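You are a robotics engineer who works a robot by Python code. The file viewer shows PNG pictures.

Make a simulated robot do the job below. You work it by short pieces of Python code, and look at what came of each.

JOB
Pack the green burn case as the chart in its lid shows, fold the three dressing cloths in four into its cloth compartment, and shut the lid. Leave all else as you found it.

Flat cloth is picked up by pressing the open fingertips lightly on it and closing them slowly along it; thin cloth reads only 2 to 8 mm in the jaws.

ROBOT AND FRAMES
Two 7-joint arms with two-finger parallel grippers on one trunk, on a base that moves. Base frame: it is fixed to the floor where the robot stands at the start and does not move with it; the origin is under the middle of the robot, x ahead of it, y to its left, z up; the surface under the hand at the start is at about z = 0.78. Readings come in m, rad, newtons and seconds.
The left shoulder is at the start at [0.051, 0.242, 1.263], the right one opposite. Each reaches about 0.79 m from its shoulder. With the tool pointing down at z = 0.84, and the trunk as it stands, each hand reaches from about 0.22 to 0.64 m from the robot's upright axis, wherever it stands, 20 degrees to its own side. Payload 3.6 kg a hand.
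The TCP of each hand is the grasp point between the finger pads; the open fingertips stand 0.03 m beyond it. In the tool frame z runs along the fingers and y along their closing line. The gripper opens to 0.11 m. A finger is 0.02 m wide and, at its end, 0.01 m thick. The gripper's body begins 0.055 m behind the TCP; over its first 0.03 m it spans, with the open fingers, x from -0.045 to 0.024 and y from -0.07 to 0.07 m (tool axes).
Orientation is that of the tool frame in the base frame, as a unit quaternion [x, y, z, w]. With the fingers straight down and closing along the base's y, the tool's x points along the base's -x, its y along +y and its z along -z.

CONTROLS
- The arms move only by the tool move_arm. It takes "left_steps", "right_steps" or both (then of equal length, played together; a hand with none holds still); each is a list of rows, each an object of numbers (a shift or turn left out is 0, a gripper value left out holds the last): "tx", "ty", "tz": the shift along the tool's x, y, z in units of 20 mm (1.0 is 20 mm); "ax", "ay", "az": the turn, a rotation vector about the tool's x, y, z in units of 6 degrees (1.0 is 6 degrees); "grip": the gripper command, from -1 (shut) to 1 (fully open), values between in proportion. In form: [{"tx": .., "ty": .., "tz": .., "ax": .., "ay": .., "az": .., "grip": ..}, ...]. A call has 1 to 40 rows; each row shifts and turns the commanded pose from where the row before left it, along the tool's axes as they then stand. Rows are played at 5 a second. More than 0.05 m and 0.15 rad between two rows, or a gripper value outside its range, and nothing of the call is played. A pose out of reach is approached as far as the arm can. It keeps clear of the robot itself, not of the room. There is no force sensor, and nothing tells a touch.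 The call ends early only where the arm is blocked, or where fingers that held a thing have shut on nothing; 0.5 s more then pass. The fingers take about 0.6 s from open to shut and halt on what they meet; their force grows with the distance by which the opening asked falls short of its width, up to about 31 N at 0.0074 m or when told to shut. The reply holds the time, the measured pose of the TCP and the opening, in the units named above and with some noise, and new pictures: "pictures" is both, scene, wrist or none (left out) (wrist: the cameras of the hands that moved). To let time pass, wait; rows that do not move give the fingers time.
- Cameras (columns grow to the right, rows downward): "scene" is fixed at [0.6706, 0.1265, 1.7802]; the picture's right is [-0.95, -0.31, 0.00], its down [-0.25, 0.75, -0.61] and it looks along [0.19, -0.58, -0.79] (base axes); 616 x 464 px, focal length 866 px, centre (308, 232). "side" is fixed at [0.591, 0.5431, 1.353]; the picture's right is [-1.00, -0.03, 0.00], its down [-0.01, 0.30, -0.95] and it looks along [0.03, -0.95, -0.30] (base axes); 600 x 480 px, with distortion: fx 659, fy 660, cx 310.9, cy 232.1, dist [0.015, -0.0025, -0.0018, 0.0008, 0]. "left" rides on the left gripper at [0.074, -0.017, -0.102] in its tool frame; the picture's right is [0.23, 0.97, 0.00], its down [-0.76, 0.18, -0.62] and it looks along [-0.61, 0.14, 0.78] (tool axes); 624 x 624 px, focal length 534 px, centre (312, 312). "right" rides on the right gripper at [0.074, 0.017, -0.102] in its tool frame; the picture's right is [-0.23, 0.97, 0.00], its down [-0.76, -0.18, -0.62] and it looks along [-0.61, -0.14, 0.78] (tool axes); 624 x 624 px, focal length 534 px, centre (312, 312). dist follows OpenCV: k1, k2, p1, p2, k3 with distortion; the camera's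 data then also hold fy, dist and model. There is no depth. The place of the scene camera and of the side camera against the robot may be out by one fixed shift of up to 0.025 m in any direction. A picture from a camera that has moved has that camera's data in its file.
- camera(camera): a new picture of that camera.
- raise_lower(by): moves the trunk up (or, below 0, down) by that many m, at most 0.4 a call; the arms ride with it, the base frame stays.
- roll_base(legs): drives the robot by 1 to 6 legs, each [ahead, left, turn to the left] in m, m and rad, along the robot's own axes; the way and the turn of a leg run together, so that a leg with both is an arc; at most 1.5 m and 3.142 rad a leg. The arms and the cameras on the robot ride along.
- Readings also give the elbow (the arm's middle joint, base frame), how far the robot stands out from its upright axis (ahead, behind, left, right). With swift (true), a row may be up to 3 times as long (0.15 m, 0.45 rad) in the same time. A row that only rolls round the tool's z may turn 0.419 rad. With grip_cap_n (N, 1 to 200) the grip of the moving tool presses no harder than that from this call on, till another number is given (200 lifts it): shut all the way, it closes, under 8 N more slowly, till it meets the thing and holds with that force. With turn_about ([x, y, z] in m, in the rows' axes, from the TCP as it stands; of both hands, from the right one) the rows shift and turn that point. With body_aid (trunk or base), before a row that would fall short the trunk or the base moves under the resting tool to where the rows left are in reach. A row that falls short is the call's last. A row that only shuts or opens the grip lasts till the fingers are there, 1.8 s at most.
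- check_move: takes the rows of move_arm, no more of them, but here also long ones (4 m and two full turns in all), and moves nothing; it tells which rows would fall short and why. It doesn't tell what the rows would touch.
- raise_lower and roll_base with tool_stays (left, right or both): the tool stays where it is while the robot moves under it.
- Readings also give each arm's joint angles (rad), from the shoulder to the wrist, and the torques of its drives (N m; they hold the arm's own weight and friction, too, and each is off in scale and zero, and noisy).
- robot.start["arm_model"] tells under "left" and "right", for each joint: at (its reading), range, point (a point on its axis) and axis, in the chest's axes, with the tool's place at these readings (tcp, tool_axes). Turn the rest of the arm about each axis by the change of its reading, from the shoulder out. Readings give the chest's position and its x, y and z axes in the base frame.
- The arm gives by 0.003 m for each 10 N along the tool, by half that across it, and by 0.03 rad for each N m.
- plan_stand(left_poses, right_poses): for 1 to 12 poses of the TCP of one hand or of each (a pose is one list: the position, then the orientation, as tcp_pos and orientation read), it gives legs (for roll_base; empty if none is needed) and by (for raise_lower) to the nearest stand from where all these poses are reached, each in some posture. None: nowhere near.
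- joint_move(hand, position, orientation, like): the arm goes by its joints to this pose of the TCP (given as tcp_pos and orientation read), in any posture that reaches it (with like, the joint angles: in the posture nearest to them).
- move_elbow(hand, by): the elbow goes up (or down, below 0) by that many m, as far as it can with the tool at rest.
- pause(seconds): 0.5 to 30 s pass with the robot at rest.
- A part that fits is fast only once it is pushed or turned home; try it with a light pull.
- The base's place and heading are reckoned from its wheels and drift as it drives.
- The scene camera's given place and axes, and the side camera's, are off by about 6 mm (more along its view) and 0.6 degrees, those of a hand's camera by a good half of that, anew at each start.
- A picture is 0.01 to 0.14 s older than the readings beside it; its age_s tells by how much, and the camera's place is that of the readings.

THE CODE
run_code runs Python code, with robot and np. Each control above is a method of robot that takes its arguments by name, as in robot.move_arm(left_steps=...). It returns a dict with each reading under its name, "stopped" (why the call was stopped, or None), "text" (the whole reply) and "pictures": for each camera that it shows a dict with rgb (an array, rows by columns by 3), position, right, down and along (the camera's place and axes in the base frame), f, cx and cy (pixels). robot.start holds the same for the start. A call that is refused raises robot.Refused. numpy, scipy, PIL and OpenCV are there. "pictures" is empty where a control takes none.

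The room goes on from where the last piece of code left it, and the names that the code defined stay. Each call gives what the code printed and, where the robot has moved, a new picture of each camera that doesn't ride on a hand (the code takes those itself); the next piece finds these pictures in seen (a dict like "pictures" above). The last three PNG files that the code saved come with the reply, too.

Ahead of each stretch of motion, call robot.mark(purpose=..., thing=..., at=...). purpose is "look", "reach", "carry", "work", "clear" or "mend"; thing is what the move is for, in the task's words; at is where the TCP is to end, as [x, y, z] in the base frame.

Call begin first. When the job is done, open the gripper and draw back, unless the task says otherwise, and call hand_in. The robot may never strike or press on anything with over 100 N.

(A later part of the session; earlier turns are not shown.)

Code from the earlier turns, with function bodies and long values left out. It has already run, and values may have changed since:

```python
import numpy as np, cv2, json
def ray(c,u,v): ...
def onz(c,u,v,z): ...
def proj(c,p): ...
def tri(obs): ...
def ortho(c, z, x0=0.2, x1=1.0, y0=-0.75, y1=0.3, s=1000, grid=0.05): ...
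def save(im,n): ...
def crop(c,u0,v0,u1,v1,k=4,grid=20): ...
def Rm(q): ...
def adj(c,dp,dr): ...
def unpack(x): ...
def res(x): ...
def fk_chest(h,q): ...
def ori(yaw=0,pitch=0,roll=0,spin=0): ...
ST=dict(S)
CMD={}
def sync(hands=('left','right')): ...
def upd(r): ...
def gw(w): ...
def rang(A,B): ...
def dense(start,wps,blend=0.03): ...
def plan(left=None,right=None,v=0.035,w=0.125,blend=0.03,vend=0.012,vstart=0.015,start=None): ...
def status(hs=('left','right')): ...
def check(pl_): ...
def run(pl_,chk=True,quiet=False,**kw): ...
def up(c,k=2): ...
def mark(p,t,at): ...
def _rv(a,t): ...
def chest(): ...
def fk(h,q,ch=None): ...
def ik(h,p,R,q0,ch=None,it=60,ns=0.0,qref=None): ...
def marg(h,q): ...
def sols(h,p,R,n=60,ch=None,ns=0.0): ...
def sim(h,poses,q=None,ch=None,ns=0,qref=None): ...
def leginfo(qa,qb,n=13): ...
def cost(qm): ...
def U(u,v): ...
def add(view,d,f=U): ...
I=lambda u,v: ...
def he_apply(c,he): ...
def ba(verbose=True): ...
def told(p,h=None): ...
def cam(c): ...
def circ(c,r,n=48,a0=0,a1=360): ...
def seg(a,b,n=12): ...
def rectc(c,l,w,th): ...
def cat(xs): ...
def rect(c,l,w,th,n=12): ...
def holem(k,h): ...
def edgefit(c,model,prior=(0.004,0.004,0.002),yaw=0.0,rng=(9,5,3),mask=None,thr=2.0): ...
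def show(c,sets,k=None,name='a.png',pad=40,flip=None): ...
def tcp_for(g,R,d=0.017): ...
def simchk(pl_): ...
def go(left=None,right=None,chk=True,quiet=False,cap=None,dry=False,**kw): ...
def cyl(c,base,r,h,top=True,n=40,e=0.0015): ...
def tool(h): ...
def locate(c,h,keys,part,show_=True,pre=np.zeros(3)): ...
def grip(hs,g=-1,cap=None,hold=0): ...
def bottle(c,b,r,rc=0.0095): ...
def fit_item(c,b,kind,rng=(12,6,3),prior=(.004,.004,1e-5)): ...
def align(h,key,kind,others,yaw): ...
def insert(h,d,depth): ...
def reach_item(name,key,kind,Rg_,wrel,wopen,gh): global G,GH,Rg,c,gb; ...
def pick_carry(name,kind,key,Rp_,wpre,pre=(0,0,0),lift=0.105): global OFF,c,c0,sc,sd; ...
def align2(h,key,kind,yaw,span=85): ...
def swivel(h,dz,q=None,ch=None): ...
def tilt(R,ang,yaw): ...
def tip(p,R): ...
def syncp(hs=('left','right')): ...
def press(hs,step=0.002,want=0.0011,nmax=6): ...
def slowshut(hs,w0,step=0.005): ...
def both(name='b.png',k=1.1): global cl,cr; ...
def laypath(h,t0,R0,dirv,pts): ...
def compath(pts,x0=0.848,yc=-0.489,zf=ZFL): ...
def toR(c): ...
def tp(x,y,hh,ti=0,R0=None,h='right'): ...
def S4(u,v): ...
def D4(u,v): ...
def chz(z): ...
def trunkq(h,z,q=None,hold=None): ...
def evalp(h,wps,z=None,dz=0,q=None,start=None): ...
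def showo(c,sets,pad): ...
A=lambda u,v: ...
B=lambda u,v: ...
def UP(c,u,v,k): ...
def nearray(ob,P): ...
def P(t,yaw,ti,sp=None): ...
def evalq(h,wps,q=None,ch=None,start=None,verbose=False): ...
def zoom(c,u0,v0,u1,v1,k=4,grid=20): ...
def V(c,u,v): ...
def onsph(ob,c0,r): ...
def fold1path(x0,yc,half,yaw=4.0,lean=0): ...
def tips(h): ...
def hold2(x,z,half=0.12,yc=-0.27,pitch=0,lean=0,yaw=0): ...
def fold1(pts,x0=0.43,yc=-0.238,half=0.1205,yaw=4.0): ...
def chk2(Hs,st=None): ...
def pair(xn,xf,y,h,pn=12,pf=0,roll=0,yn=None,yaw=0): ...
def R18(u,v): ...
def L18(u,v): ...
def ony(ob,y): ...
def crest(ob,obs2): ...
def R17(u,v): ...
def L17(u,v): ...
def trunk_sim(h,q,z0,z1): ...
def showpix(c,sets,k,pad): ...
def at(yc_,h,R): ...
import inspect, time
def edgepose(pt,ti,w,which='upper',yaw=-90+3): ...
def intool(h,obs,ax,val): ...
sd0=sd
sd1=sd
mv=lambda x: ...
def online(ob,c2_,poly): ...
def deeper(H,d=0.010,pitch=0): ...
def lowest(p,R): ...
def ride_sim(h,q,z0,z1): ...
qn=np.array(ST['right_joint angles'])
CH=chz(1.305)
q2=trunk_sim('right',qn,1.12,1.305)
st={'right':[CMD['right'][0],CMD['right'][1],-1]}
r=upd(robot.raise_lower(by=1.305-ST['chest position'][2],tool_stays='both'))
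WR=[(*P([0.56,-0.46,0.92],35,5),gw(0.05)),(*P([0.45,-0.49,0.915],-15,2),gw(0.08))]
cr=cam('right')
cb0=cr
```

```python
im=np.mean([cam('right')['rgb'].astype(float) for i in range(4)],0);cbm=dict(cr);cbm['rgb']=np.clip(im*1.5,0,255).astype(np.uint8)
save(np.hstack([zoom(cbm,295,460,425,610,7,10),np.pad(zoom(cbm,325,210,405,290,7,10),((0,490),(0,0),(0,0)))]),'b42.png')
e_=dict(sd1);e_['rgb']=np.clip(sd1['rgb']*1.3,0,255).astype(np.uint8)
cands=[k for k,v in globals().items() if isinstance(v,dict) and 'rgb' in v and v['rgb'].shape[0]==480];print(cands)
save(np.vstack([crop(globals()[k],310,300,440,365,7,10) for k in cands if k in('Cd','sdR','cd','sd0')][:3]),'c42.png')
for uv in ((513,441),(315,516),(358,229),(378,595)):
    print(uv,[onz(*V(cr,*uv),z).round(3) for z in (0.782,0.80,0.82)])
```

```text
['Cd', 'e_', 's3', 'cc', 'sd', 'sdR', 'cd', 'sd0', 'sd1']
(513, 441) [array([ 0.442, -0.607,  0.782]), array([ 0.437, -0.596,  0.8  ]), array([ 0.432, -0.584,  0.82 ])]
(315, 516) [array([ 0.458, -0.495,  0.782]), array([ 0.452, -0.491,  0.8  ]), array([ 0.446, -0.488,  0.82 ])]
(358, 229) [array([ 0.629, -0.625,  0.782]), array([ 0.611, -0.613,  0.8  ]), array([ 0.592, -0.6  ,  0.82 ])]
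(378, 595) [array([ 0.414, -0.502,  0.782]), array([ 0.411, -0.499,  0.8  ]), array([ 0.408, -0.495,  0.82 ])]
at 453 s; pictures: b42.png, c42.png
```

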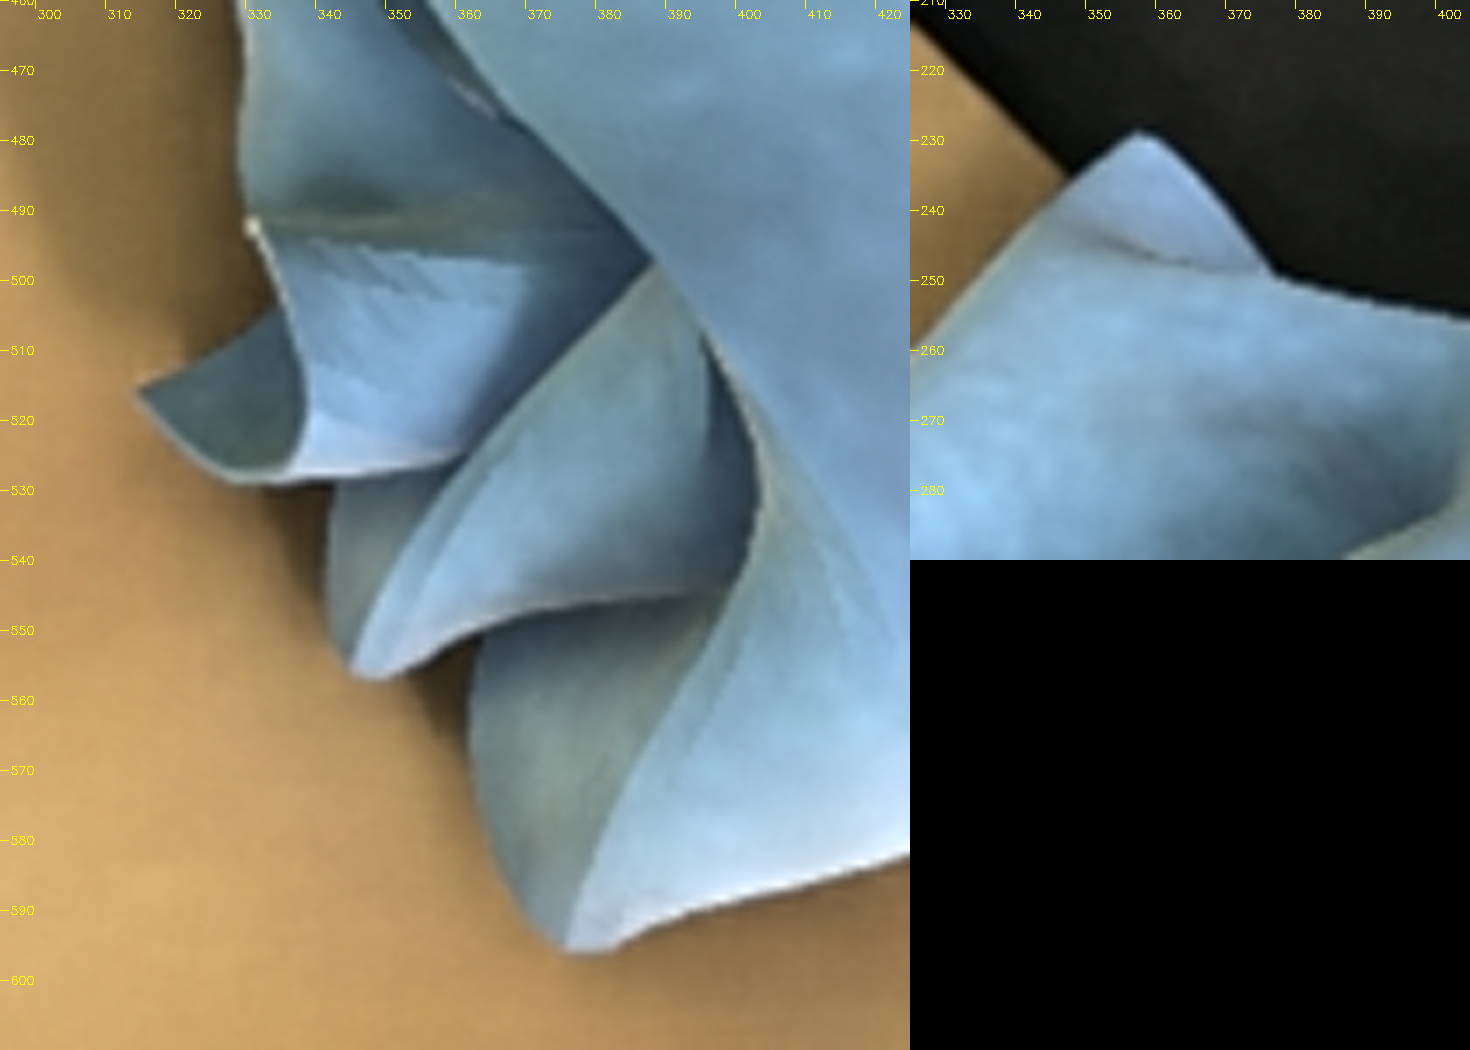

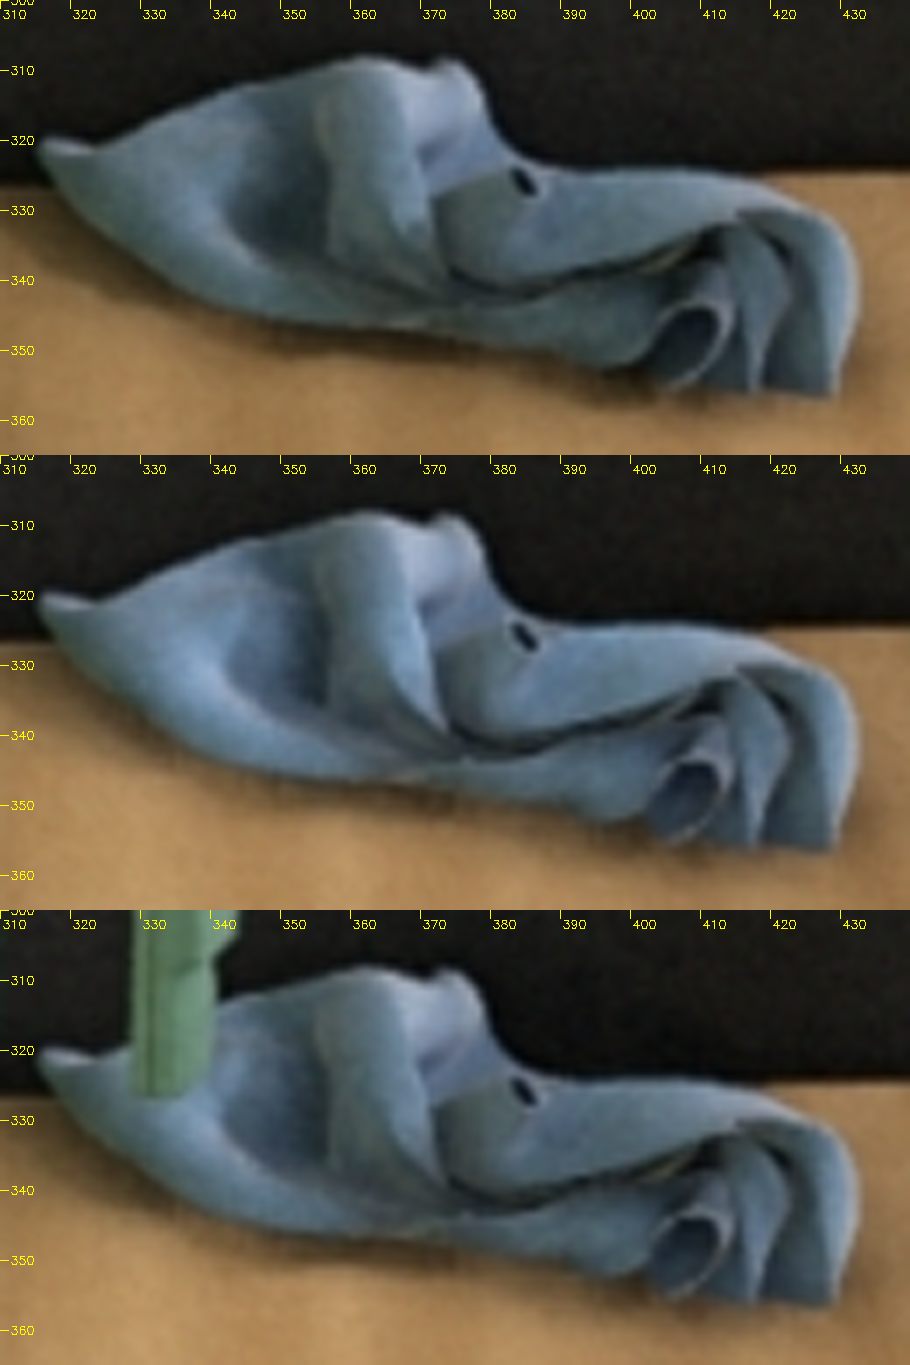

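```python
S=sd0
print('tip',tri([V(cr,314.5,516),(S,406,355.3)]))
rim=[(S,402.5,351),(S,404,347),(S,407,344),(S,410,343),(S,412.7,346),(S,412.5,350),(S,410,353),(S,406,355.3)]
for uv in ((330,480),(331,492),(335,502),(338,512),(338,521),(334,528),(326,527),(320,521)): print(uv,crest(V(cr,*uv),rim))
print('pleat1',tri([V(cr,347,557),(S,418,355)]),tri([V(cr,347,557),(S,420,345)]),'pleat2',tri([V(cr,378,595),(S,431,345)]))
pl1=[(S,415,331),(S,418,336),(S,421,342),(S,418,350),(S,417.5,356)]
for uv in ((388,498),(365,520),(352,540),(346,555)): print(uv,crest(V(cr,*uv),pl1))
```

```text
tip (array([ 0.4583, -0.4942,  0.7868]), [0.002, 0.002])
(330, 480) (array([ 0.4636, -0.5061,  0.798 ]), 0.0006)
(331, 492) (array([ 0.4559, -0.5019,  0.8072]), 0.0)
(335, 502) (array([ 0.4513, -0.5013,  0.8063]), 0.0)
(338, 512) (array([ 0.4482, -0.5012,  0.8016]), 0.0)
(338, 521) (array([ 0.4474, -0.5009,  0.7949]), 0.0008)
(334, 528) (array([ 0.4466, -0.4979,  0.7958]), 0.0021)
(326, 527) (array([ 0.4476, -0.4944,  0.7979]), 0.0016)
(320, 521) (array([ 0.4493, -0.4925,  0.7996]), 0.0001)
pleat1 (array([ 0.4358, -0.4987,  0.7854]), [0.0026, 0.0026]) (array([ 0.4325, -0.4953,  0.8065]), [0.004, 0.004]) pleat2 (array([ 0.4133, -0.4986,  0.8057]), [0.0031, 0.0031])
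(388, 498) (array([ 0.4387, -0.5203,  0.8161]), 0.0001)
(365, 520) (array([ 0.4361, -0.507 ,  0.814 ]), 0.0001)
(352, 540) (array([ 0.4382, -0.5034,  0.7872]), 0.0)
(346, 555) (array([ 0.4369, -0.499 ,  0.7833]), 0.0022)
at 453 s; pictures: none, as the robot has not moved
```

```python
tB=np.array([0.4565,-0.511,0.7796+0.008]);pB,RB=P(tB,-95,30)
WR=[(pB-0.045*RB[:,2],RB,gw(0.026))]
evalq('right',WR+[(pB,RB)]);print(lowest(pB,RB))
mark('reach','corner of the blue dressing cloth',pB)
go(right=WR,v=0.03)
cr=cam('right');save(np.clip(zoom(cr,120,190,520,624,2.8,20).astype(float)*1.4,0,255).astype(np.uint8),'b43.png')
```

```text
right err 0.0 elbow min [ 0.159 -0.527  1.003] end [ 0.181 -0.439  1.009] wrist ymin -0.479 marg [1.23 0.63 2.38 0.55 1.36 0.46 0.48] q [ 0.15  0.31 -0.19  1.53  0.51 -2.08  2.5 ]
(np.float64(0.849), np.float64(0.83))
 sim right n 12 err 0.0 elbow ymin -0.527 zmin 1.002 wrist ymin -0.479 margin [1.23 0.62 2.44 0.55 1.36 0.46 0.48] q [ 0.15  0.22 -0.13  1.66  0.53 -2.29  2.53]
right tcp [0.4593, -0.4725, 0.8542] err [-0.5  1.1  1.6] rot 0.5 w 0.0258 elbow [0.181, -0.4128, 1.0029] q [0.148, 0.215, -0.127, 1.67, 0.546, -2.307, 2.546]
t 456.3 chest [0.1073, -0.1081, 1.3053] [0.998, -0.0018, -0.0624] base [0.0853, -0.108, -0.004] out [0.49, 0.33, 0.49, 0.39]
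at 456 s; pictures: scene, side, b43.png
```

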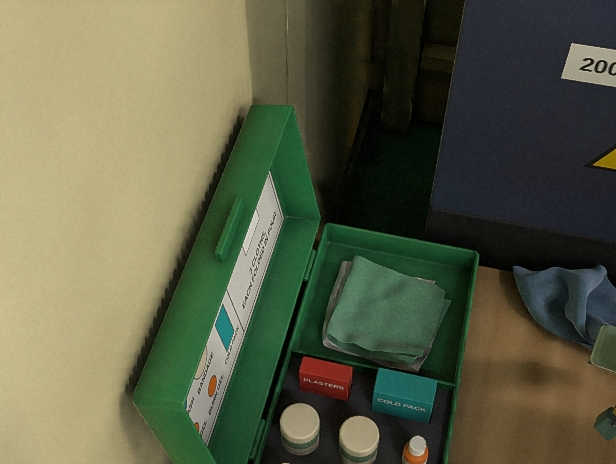

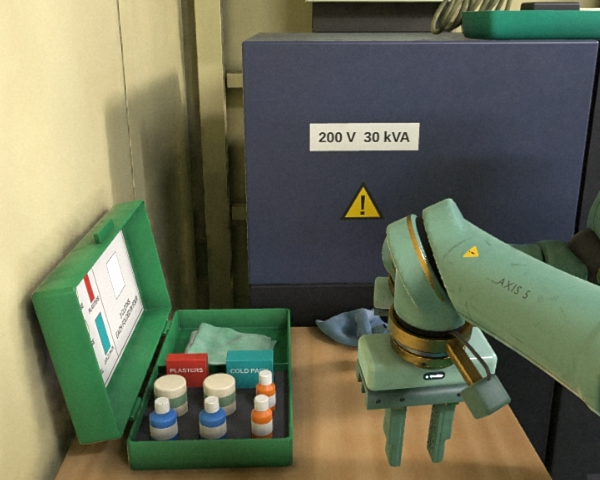

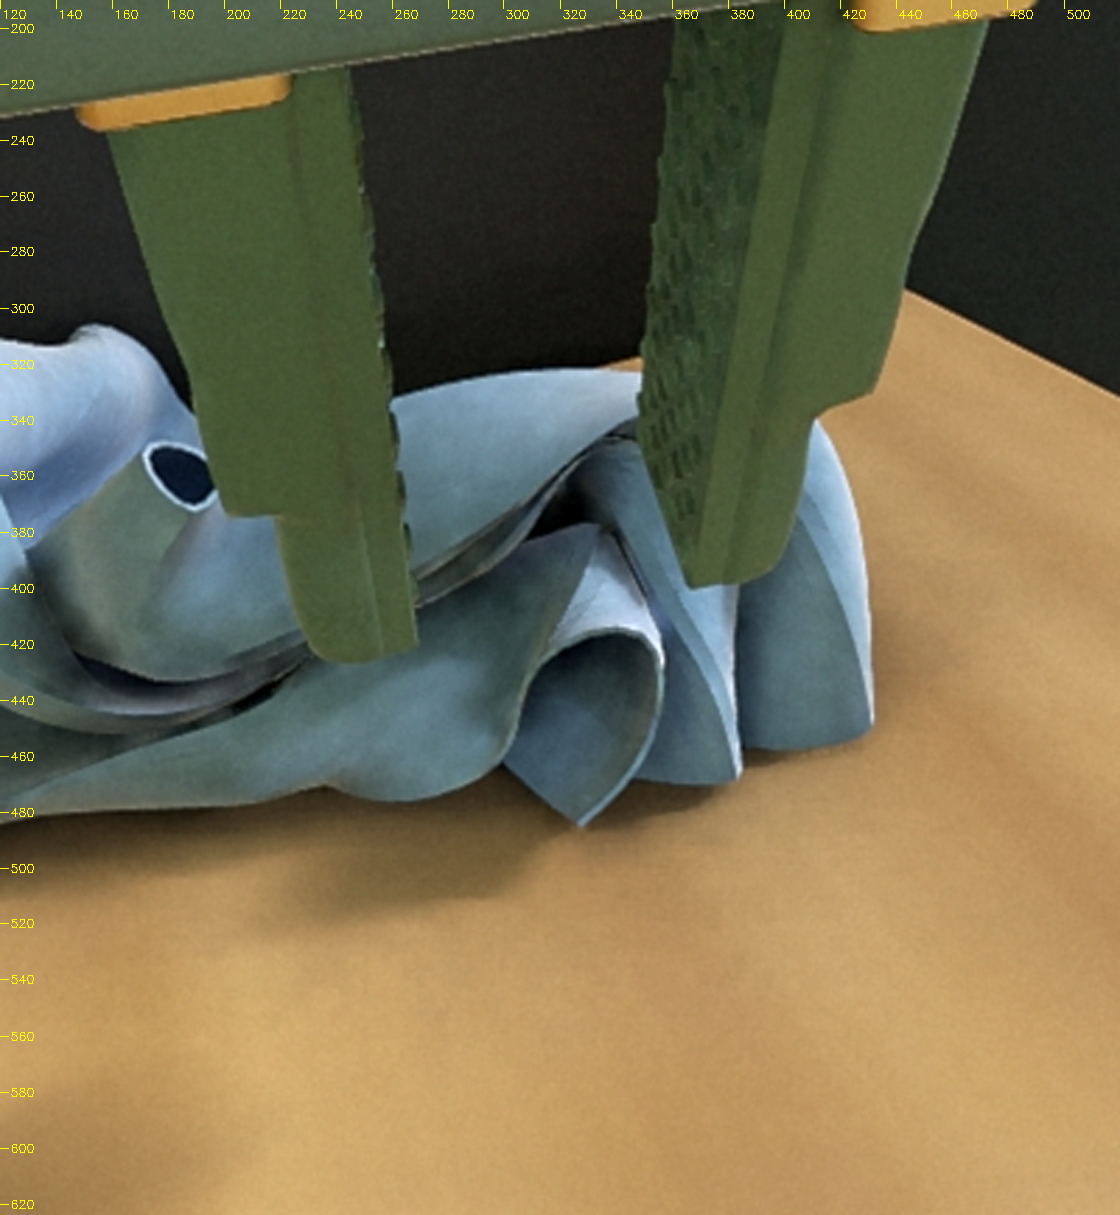

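```python
cb1=cr
print('tip',tri([V(cr,328,485),V(cb0,314.5,516)]),'pleat',tri([V(cr,384,467),V(cb0,347,557)]))
rim=[V(cr,300,458),V(cr,308,432),V(cr,320,420),V(cr,338,414),V(cr,354,420),V(cr,356,440),V(cr,347,465),V(cr,328,485)]
for uv in ((330,480),(331,492),(335,502),(338,512),(338,521),(334,528),(326,527)): print(uv,crest(V(cb0,*uv),rim))
sets=[np.array([pB+RB@np.array([x,s*0.013,z]) for x,z in [(-0.01,zz) for zz in np.arange(0,0.031,0.003)]+[(xx,0.03) for xx in np.arange(-0.01,0.011,0.002)]+[(0.01,zz) for zz in np.arange(0,0.031,0.003)]]) for s in (1,-1)]
show(cr,sets,k=6,name='a44.png',pad=50);
```

```text
tip (array([ 0.4558, -0.4932,  0.7849]), [0.0012, 0.0012]) pleat (array([ 0.4336, -0.4983,  0.7807]), [0.0008, 0.0008])
(330, 480) (array([ 0.4603, -0.5041,  0.7997]), 0.0035)
(331, 492) (array([ 0.4579, -0.5033,  0.7986]), 0.0008)
(335, 502) (array([ 0.4522, -0.502 ,  0.8032]), 0.0)
(338, 512) (array([ 0.4473, -0.5006,  0.8044]), 0.0)
(338, 521) (array([ 0.4441, -0.4988,  0.8036]), 0.0)
(334, 528) (array([ 0.4427, -0.4959,  0.8025]), 0.0)
(326, 527) (array([ 0.4438, -0.4925,  0.8058]), 0.0)
at 456 s; pictures: a44.png
```

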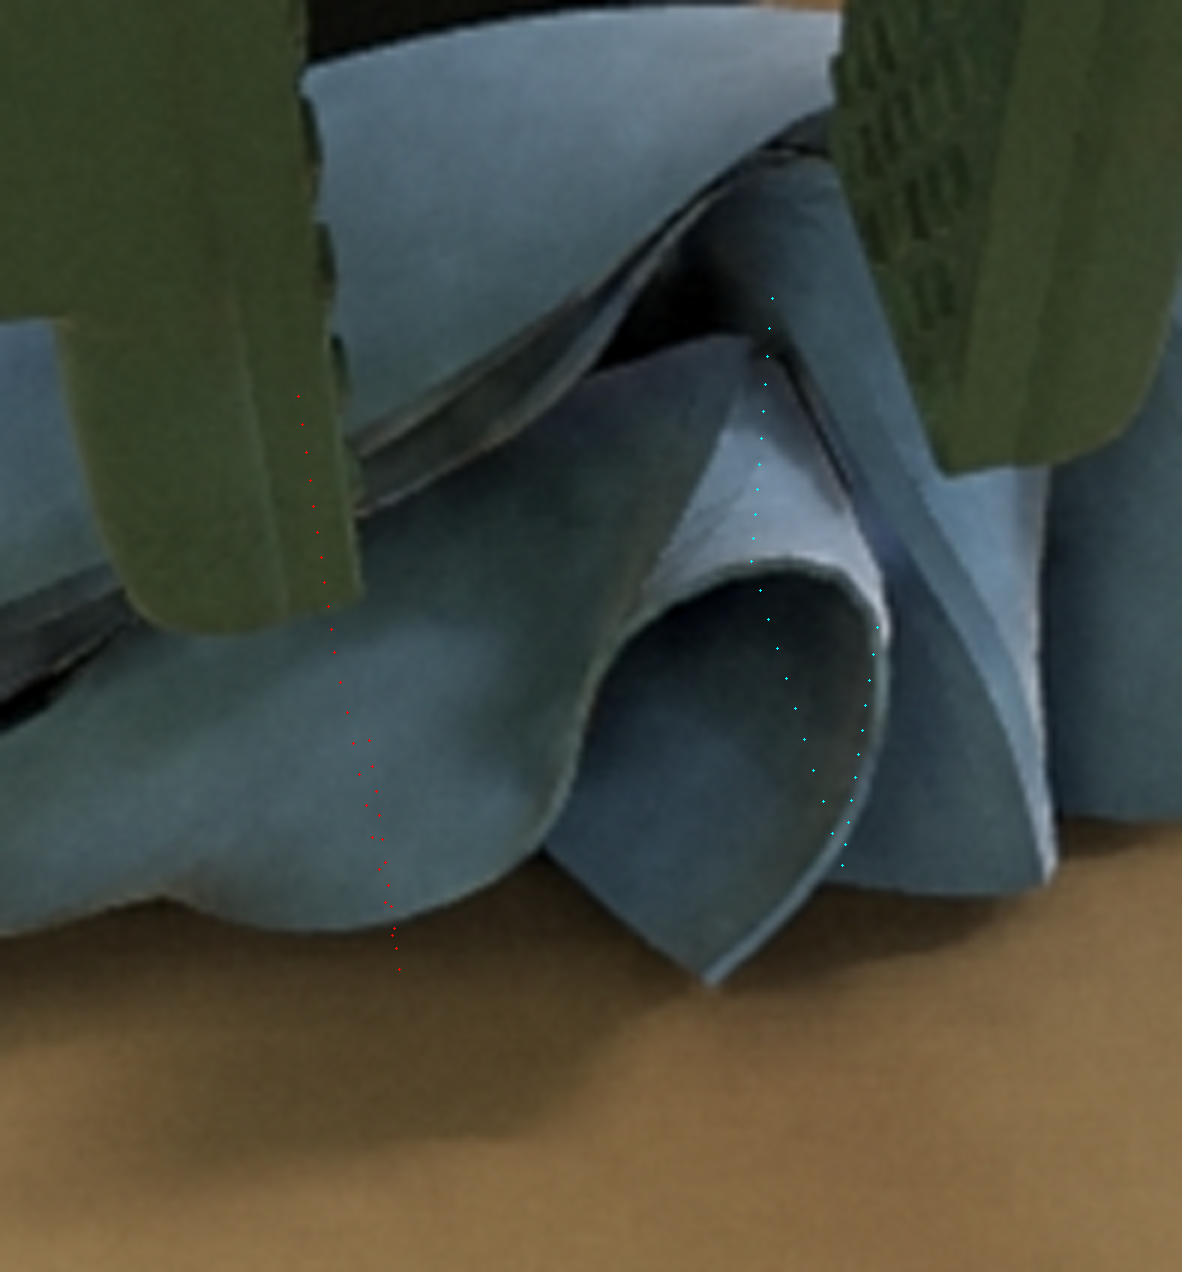

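```python
tB=np.array([0.4535,-0.509,0.7796+0.008]);pB,RB=P(tB,-95,30)
go(right=[(pB-0.03*RB[:,2],RB,gw(0.026)),(pB,RB)],v=0.015,vend=0.006,blend=0.01)
a=np.clip(zoom(cam('right'),200,250,450,520,3,20).astype(float)*1.4,0,255).astype(np.uint8)
grip('right',-1)
b=np.clip(zoom(cam('right'),200,250,450,520,3,20).astype(float)*1.4,0,255).astype(np.uint8)
save(np.hstack([a,b]),'b45.png')
```

```text
sim right n 4 err 0.0 elbow ymin -0.441 zmin 1.004 wrist ymin -0.399 margin [1.29 0.65 2.37 0.87 2.32 0.62 0.47] q [ 0.14  0.31 -0.2   1.54  0.52 -2.09  2.52]
right tcp [0.4535, -0.4931, 0.8146] err [-1.3  1.   1. ] rot 0.3 w 0.0258 elbow [0.1772, -0.436, 1.008] q [0.136, 0.297, -0.178, 1.548, 0.51, -2.098, 2.506]
t 457.4 chest [0.1073, -0.1082, 1.3053] [0.998, -0.0018, -0.0624] base [0.0853, -0.108, -0.004] out [0.49, 0.33, 0.49, 0.41]
grip [0.0019] t 458.6 None
at 459 s; pictures: scene, side, b45.png
```

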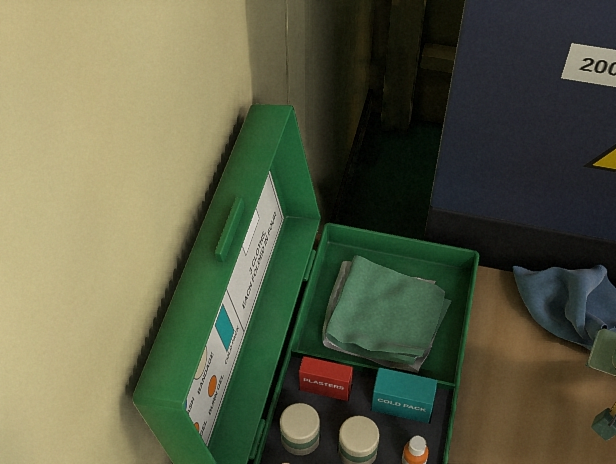

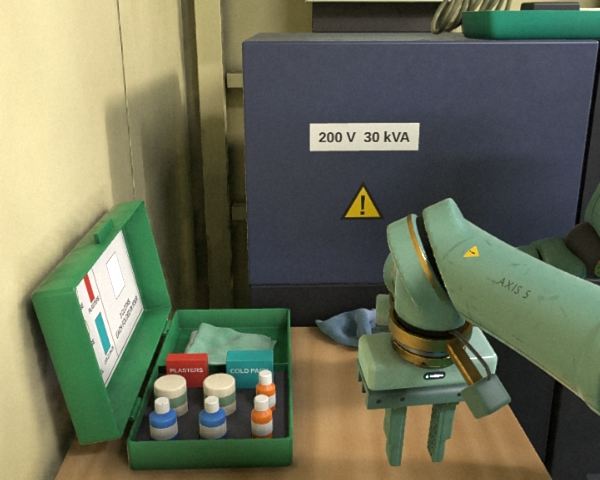

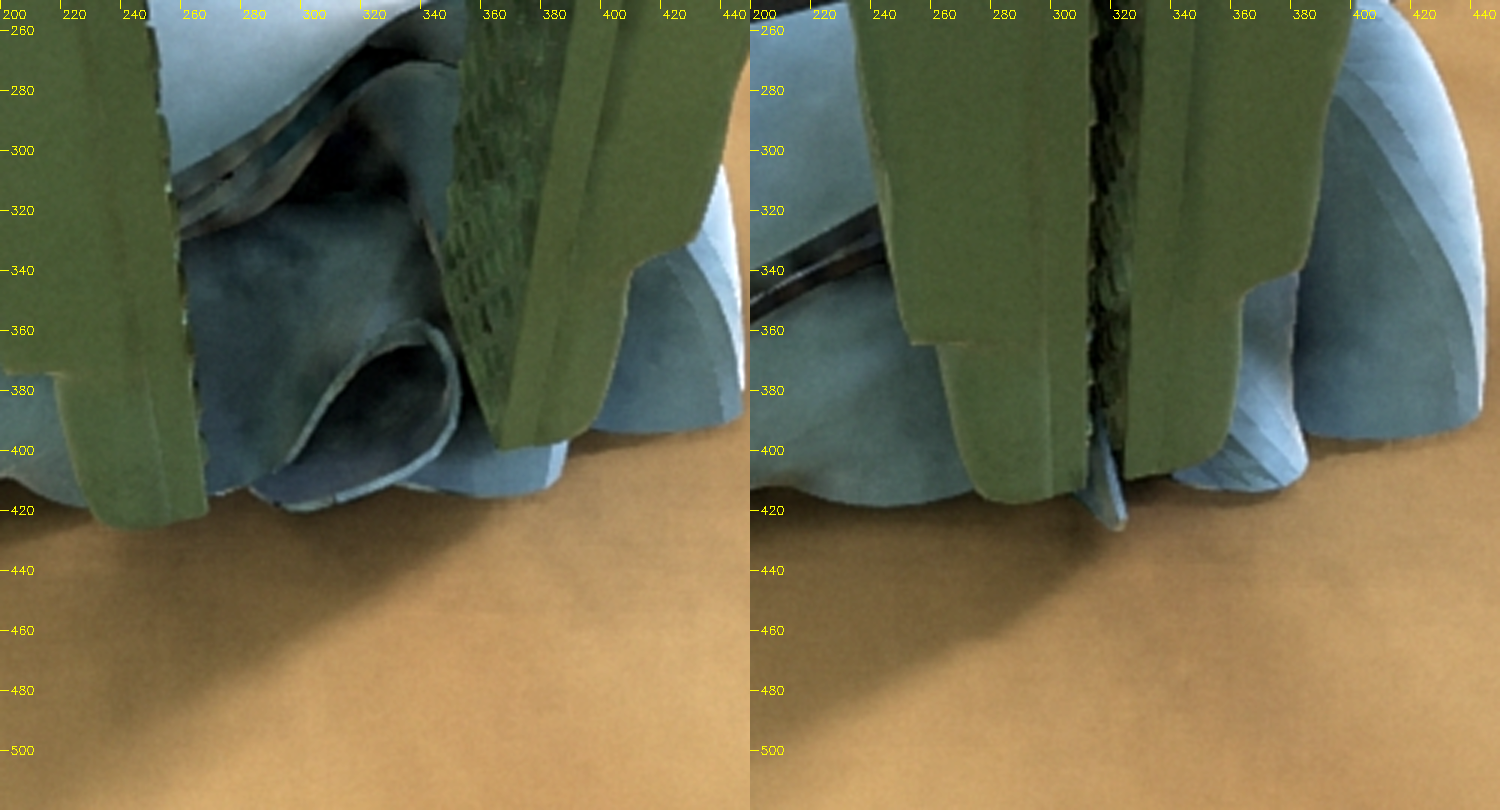

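```python
WR=[(*P([0.465,-0.455,0.87],-80,15),-1),(*P([0.50,-0.31,1.06],0,12),-1),(*P([0.545,-0.15,1.215],60,25),-1)]
WL=[(*P([0.515,0.03,0.965],-75,20),gw(0.03)),(*P([0.505,0.02,0.975],-65,42),gw(0.035)),(*P([0.50,0.0,0.985],-55,60),gw(0.035))]
evalq('right',WR);evalq('left',WL)
go(left=WL,right=WR,dry=True)
```

```text
right err 0.4982 elbow min [ 0.171 -0.436  1.   ] end [ 0.414 -0.245  1.239] wrist ymin -0.399 marg [1.27 0.02 2.15 0.1  1.78 0.02 0.54] q [ 1.32 -0.38  0.42  2.42 -0.27 -2.84 -0.34]
left err 0.0 elbow min [0.208 0.327 1.126] end [0.208 0.378 1.126] wrist ymin 0.09 marg [1.54 1.16 1.32 0.36 1.16 1.27 2.82] q [ 0.39  0.97 -0.88  2.15  0.99 -0.56  0.14]
 sim left n 24 err 0.0001 elbow ymin 0.315 zmin 1.126 wrist ymin 0.073 margin [1.54 1.11 1.28 0.36 1.13 1.18 2.8 ] q [ 0.39  0.97 -0.88  2.15  0.99 -0.56  0.13]
 sim right n 24 err 0.4982 elbow ymin -0.436 zmin 1.0 wrist ymin -0.399 margin [1.27 0.02 2.15 0.1  1.78 0.02 0.54] q [ 1.32 -0.38  0.42  2.42 -0.27 -2.84 -0.34]
right hand would fall short: row 9, 10, 11, 12, 13, 14, 15, 16, 17 (row 9: the arm would meet the robot's body; short by 0.015 m and 0.087 rad; another posture of the arm reaches the last pose; with body_aid the robot looks for a place from which the rows are in reach)
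at 459 s; pictures: scene, side
```

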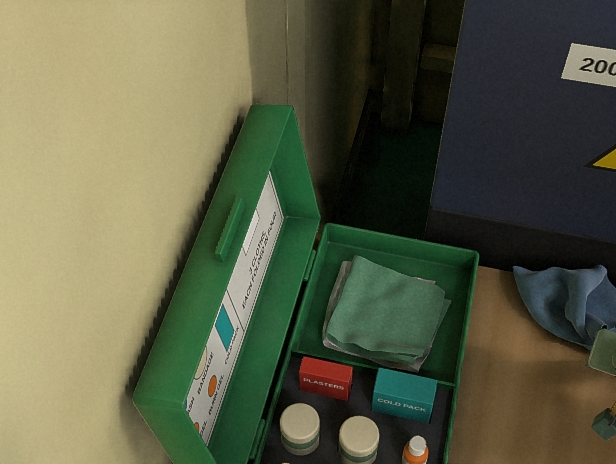

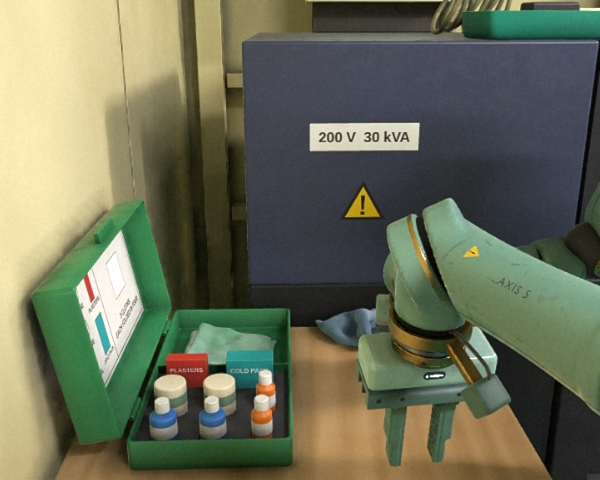

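```python
for dz in (0,0.03,0.05):
    q0=swivel('right',dz) if dz else None
    print('dz',dz)
    for mid,end in (((-10,30,20),(60,35)),((0,40,30),(60,45)),((10,25,60),(75,30))):
        WR=[(*P([0.47,-0.45,0.86],-60,15,-80),-1),(*P([0.52,-0.28,1.04],mid[2],mid[1],mid[0]),-1),(*P([0.555,-0.14,1.215],*end),-1)]
        evalq('right',WR,q0)
```

```text
dz 0
right err 0.0 elbow min [ 0.162 -0.44   1.004] end [ 0.4   -0.382  1.155] wrist ymin -0.399 marg [1.24 0.54 2.11 0.22 0.76 0.2  0.54] q [ 1.05  0.14 -0.46  1.93  2.1  -2.66  1.15]
right err 0.0 elbow min [ 0.156 -0.501  1.004] end [ 0.384 -0.439  1.151] wrist ymin -0.399 marg [1.22 0.68 2.03 0.17 1.05 0.61 0.54] q [ 1.01  0.33 -0.54  2.04  1.81 -2.09  0.81]
right err 0.0 elbow min [ 0.162 -0.467  1.004] end [ 0.411 -0.383  1.178] wrist ymin -0.399 marg [1.24 0.55 2.08 0.36 0.54 0.13 0.55] q [ 1.13  0.15 -0.49  1.77  2.33 -2.74  0.99]
dz 0.03
right err 0.0 elbow min [ 0.182 -0.531  1.039] end [ 0.405 -0.425  1.183] wrist ymin -0.399 marg [1.33 0.7  1.95 0.22 0.87 0.55 0.25] q [ 1.14  0.3  -0.62  1.93  1.99 -2.31  0.99]
right err 0.0 elbow min [ 0.181 -0.559  1.039] end [ 0.386 -0.474  1.181] wrist ymin -0.399 marg [1.33 0.87 1.88 0.17 1.07 0.73 0.25] q [ 1.11  0.46 -0.69  2.04  1.79 -1.86  0.76]
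right err 0.0 elbow min [ 0.182 -0.544  1.039] end [ 0.414 -0.417  1.2  ] wrist ymin -0.399 marg [1.33 0.67 1.94 0.36 0.67 0.45 0.25] q [ 1.21  0.27 -0.63  1.77  2.2  -2.41  0.78]
dz 0.05
right err 0.0 elbow min [ 0.2   -0.561  1.061] end [ 0.406 -0.444  1.199] wrist ymin -0.399 marg [1.43 0.76 1.86 0.22 0.9  0.69 0.13] q [ 1.2   0.36 -0.7   1.93  1.97 -2.17  0.93]
right err 0.0 elbow min [ 0.199 -0.58   1.061] end [ 0.386 -0.489  1.199] wrist ymin -0.399 marg [1.43 0.93 1.79 0.17 1.08 0.79 0.13] q [ 1.17  0.52 -0.77  2.04  1.78 -1.75  0.74]
right err 0.0 elbow min [ 0.2   -0.571  1.061] end [ 0.415 -0.433  1.214] wrist ymin -0.399 marg [1.43 0.73 1.86 0.36 0.69 0.59 0.13] q [ 1.26  0.33 -0.71  1.77  2.17 -2.27  0.71]
at 459 s; pictures: none, as the robot has not moved
```

```python
WR=[(*P([0.47,-0.45,0.86],-60,15,-80),-1),(*P([0.535,-0.28,1.04],25,35,0),-1),(*P([0.555,-0.15,1.215],40,38,75),-1)]
evalq('right',WR)
mark('carry','blue dressing cloth',WR[-1][0])
go(left=WL,right=WR,v=0.03)
upd(robot.pause(seconds=0.8))
cl=cam('left');cr=cam('right');sd=cam('side');sc=cam('scene')
save(np.hstack([zoom(cl,0,150,624,624,1.6,50),zoom(cr,100,150,524,624,1.6,50)]),'b46.png');save(crop(sd,280,130,480,460,k=3),'a46.png')
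```

```text
right err 0.0 elbow min [ 0.162 -0.477  1.004] end [ 0.4   -0.418  1.168] wrist ymin -0.399 marg [1.24 0.67 1.94 0.23 1.01 0.41 0.54] q [ 1.1   0.27 -0.63  2.08  1.85 -2.45  0.81]
 sim left n 26 err 0.0001 elbow ymin 0.315 zmin 1.126 wrist ymin 0.074 margin [1.54 1.11 1.28 0.36 1.13 1.18 2.8 ] q [ 0.39  0.97 -0.88  2.15  0.99 -0.56  0.13]
 sim right n 26 err 0.0 elbow ymin -0.477 zmin 1.004 wrist ymin -0.399 margin [1.24 0.67 1.94 0.23 1.01 0.41 0.54] q [ 1.1   0.27 -0.63  2.08  1.85 -2.45  0.81]
left tcp [0.4855, 0.0215, 1.0007] err [0.4 0.2 0.7] rot 0.3 w 0.0357 elbow [0.2081, 0.3789, 1.1259] q [0.387, 0.974, -0.874, 2.155, 0.995, -0.562, 0.143]
right tcp [0.5423, -0.1612, 1.2395] err [1.4 0.7 0.9] rot 0.4 w 0.0023 elbow [0.4021, -0.422, 1.1741] q [1.117, 0.286, -0.644, 2.073, 1.854, -2.423, 0.806]
t 464.3 chest [0.1076, -0.1082, 1.3047] [0.998, -0.0018, -0.0631] base [0.0853, -0.108, -0.004] out [0.48, 0.33, 0.56, 0.38]
at 466 s; pictures: scene, side, b46.png, a46.png
```

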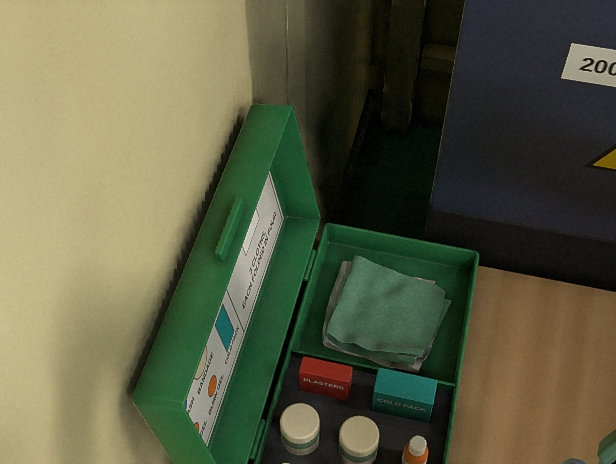

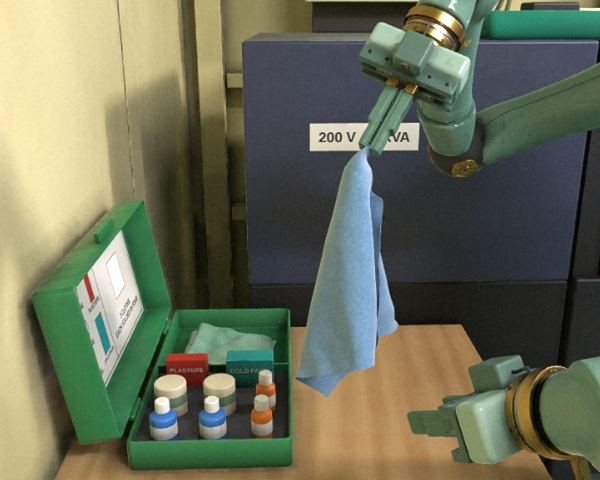

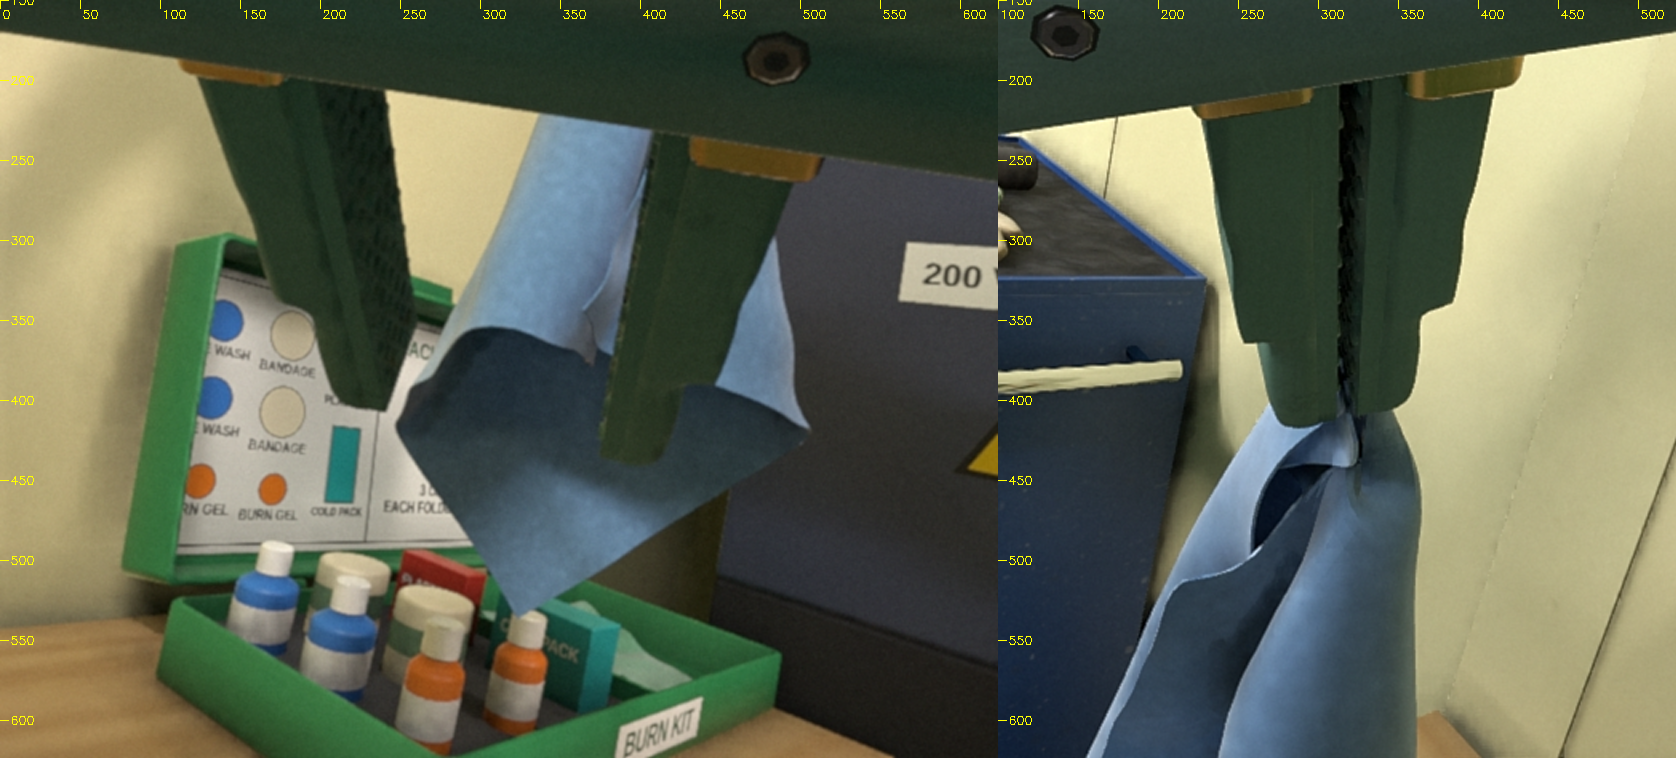

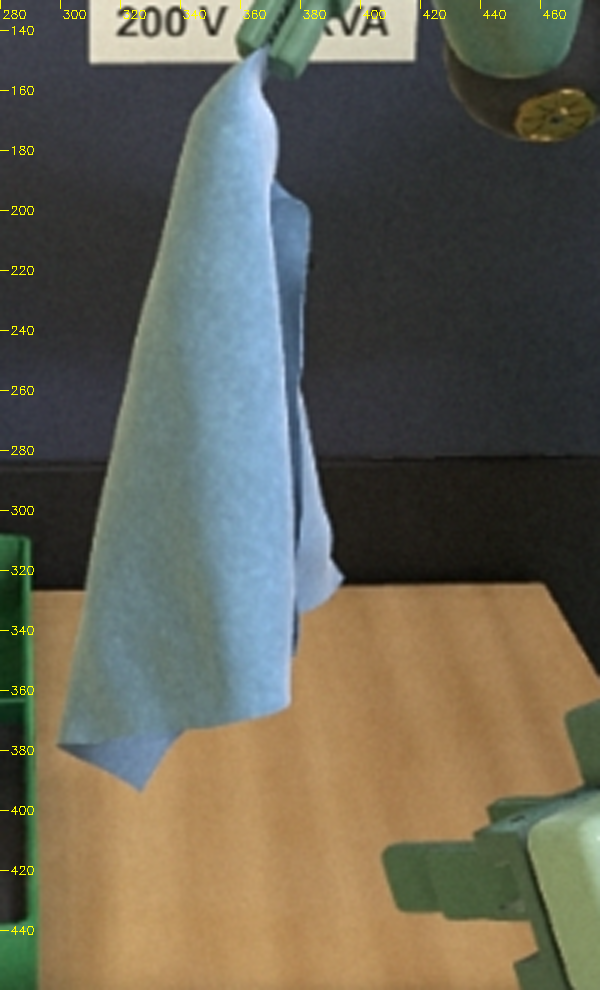

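```python
cl=cam('left');sd=cam('side');cl0=cl;sd0=sd
im=np.mean([cam('left')['rgb'].astype(float) for i in range(3)],0);clm=dict(cl);clm['rgb']=np.clip(im*1.6,0,255).astype(np.uint8)
save(zoom(clm,230,215,520,450,4.5,20),'b47.png')
tipr=tips('right');print(tipr)
for n,a,b in (('bottom',(325,533),(327,393)),('bend +x',(247,417),(299,378)),('far',(506,418),(394,323)),('near c',(372,378),(376,365)),('near c2',(364,343),(376,365))):
    p,e=tri([V(cl,*a),(sd,*b)]);print(n,p,e,np.linalg.norm(p-tipr).round(3))
```

```text
[ 0.556  -0.1494  1.2163]
bottom [ 0.6014 -0.154   0.9085] [0.0065, 0.0065] 0.311
bend +x [ 0.6323 -0.0991  0.9646] [0.003, 0.003] 0.268
far [ 0.519  -0.1888  0.9928] [0.0032, 0.0032] 0.23
near c [ 0.5448 -0.0864  0.9947] [0.0017, 0.0017] 0.231
near c2 [ 0.5442 -0.0712  1.0062] [0.005, 0.005] 0.224
at 468 s; pictures: b47.png
```

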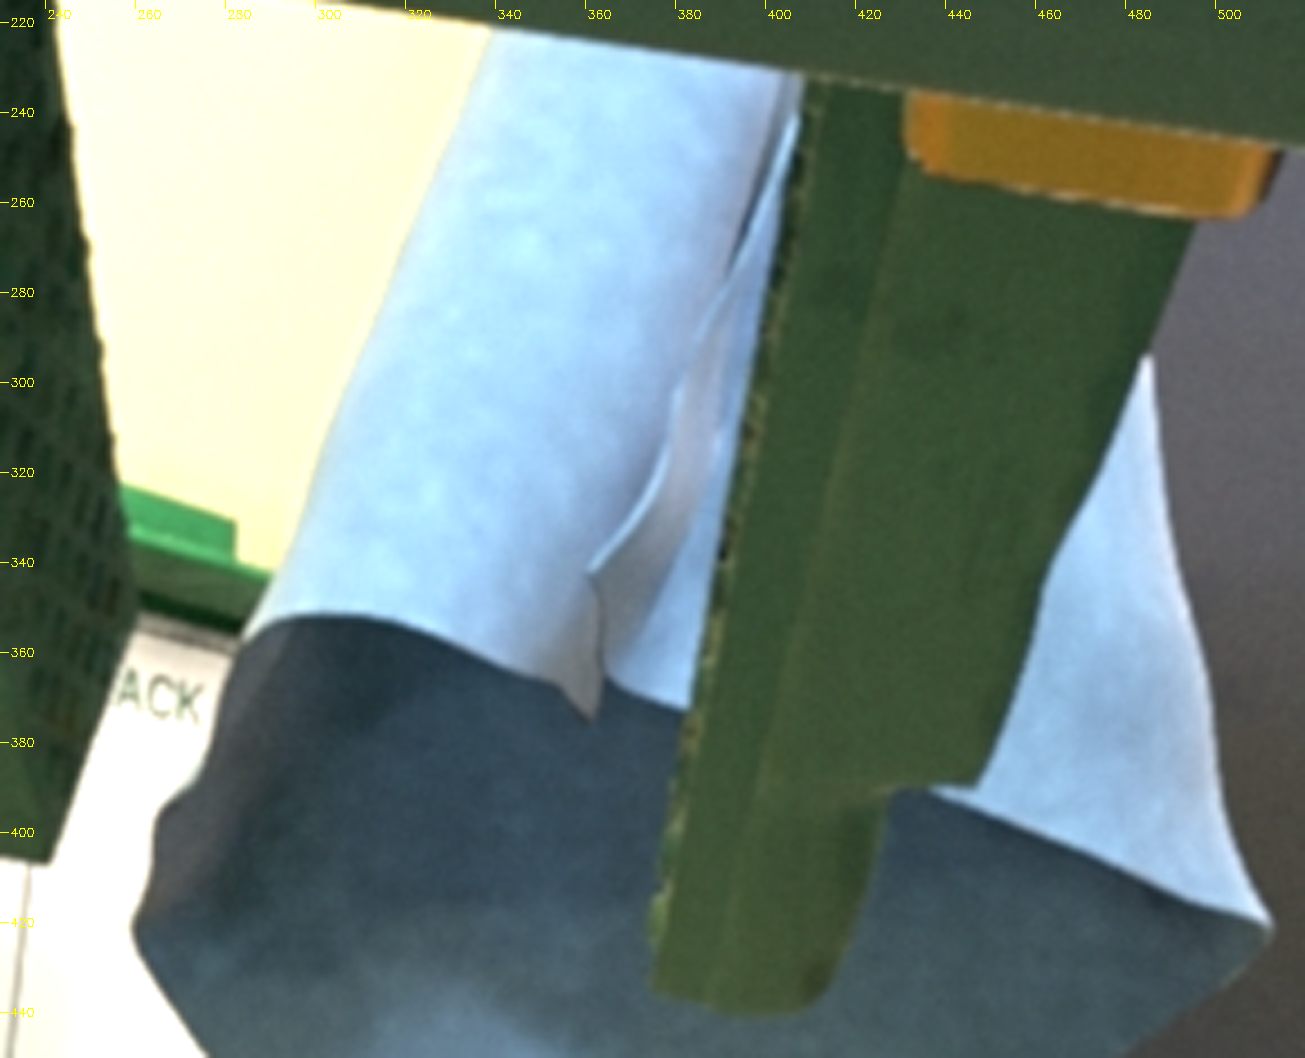

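```python
time.sleep(1.5)
cl=cam('left');sd=cam('side');cl0=cl;sd0=sd
im=np.mean([cam('side')['rgb'].astype(float) for i in range(3)],0);sdm=dict(sd);sdm['rgb']=np.clip(im*1.4,0,255).astype(np.uint8)
clm=dict(cl);clm['rgb']=np.clip(cl['rgb']*1.6,0,255).astype(np.uint8)
save(np.hstack([zoom(clm,320,280,420,400,8,10),crop(sdm,340,290,410,386,10,10)]),'b48.png')
```

```text
at 468 s; pictures: b48.png
```

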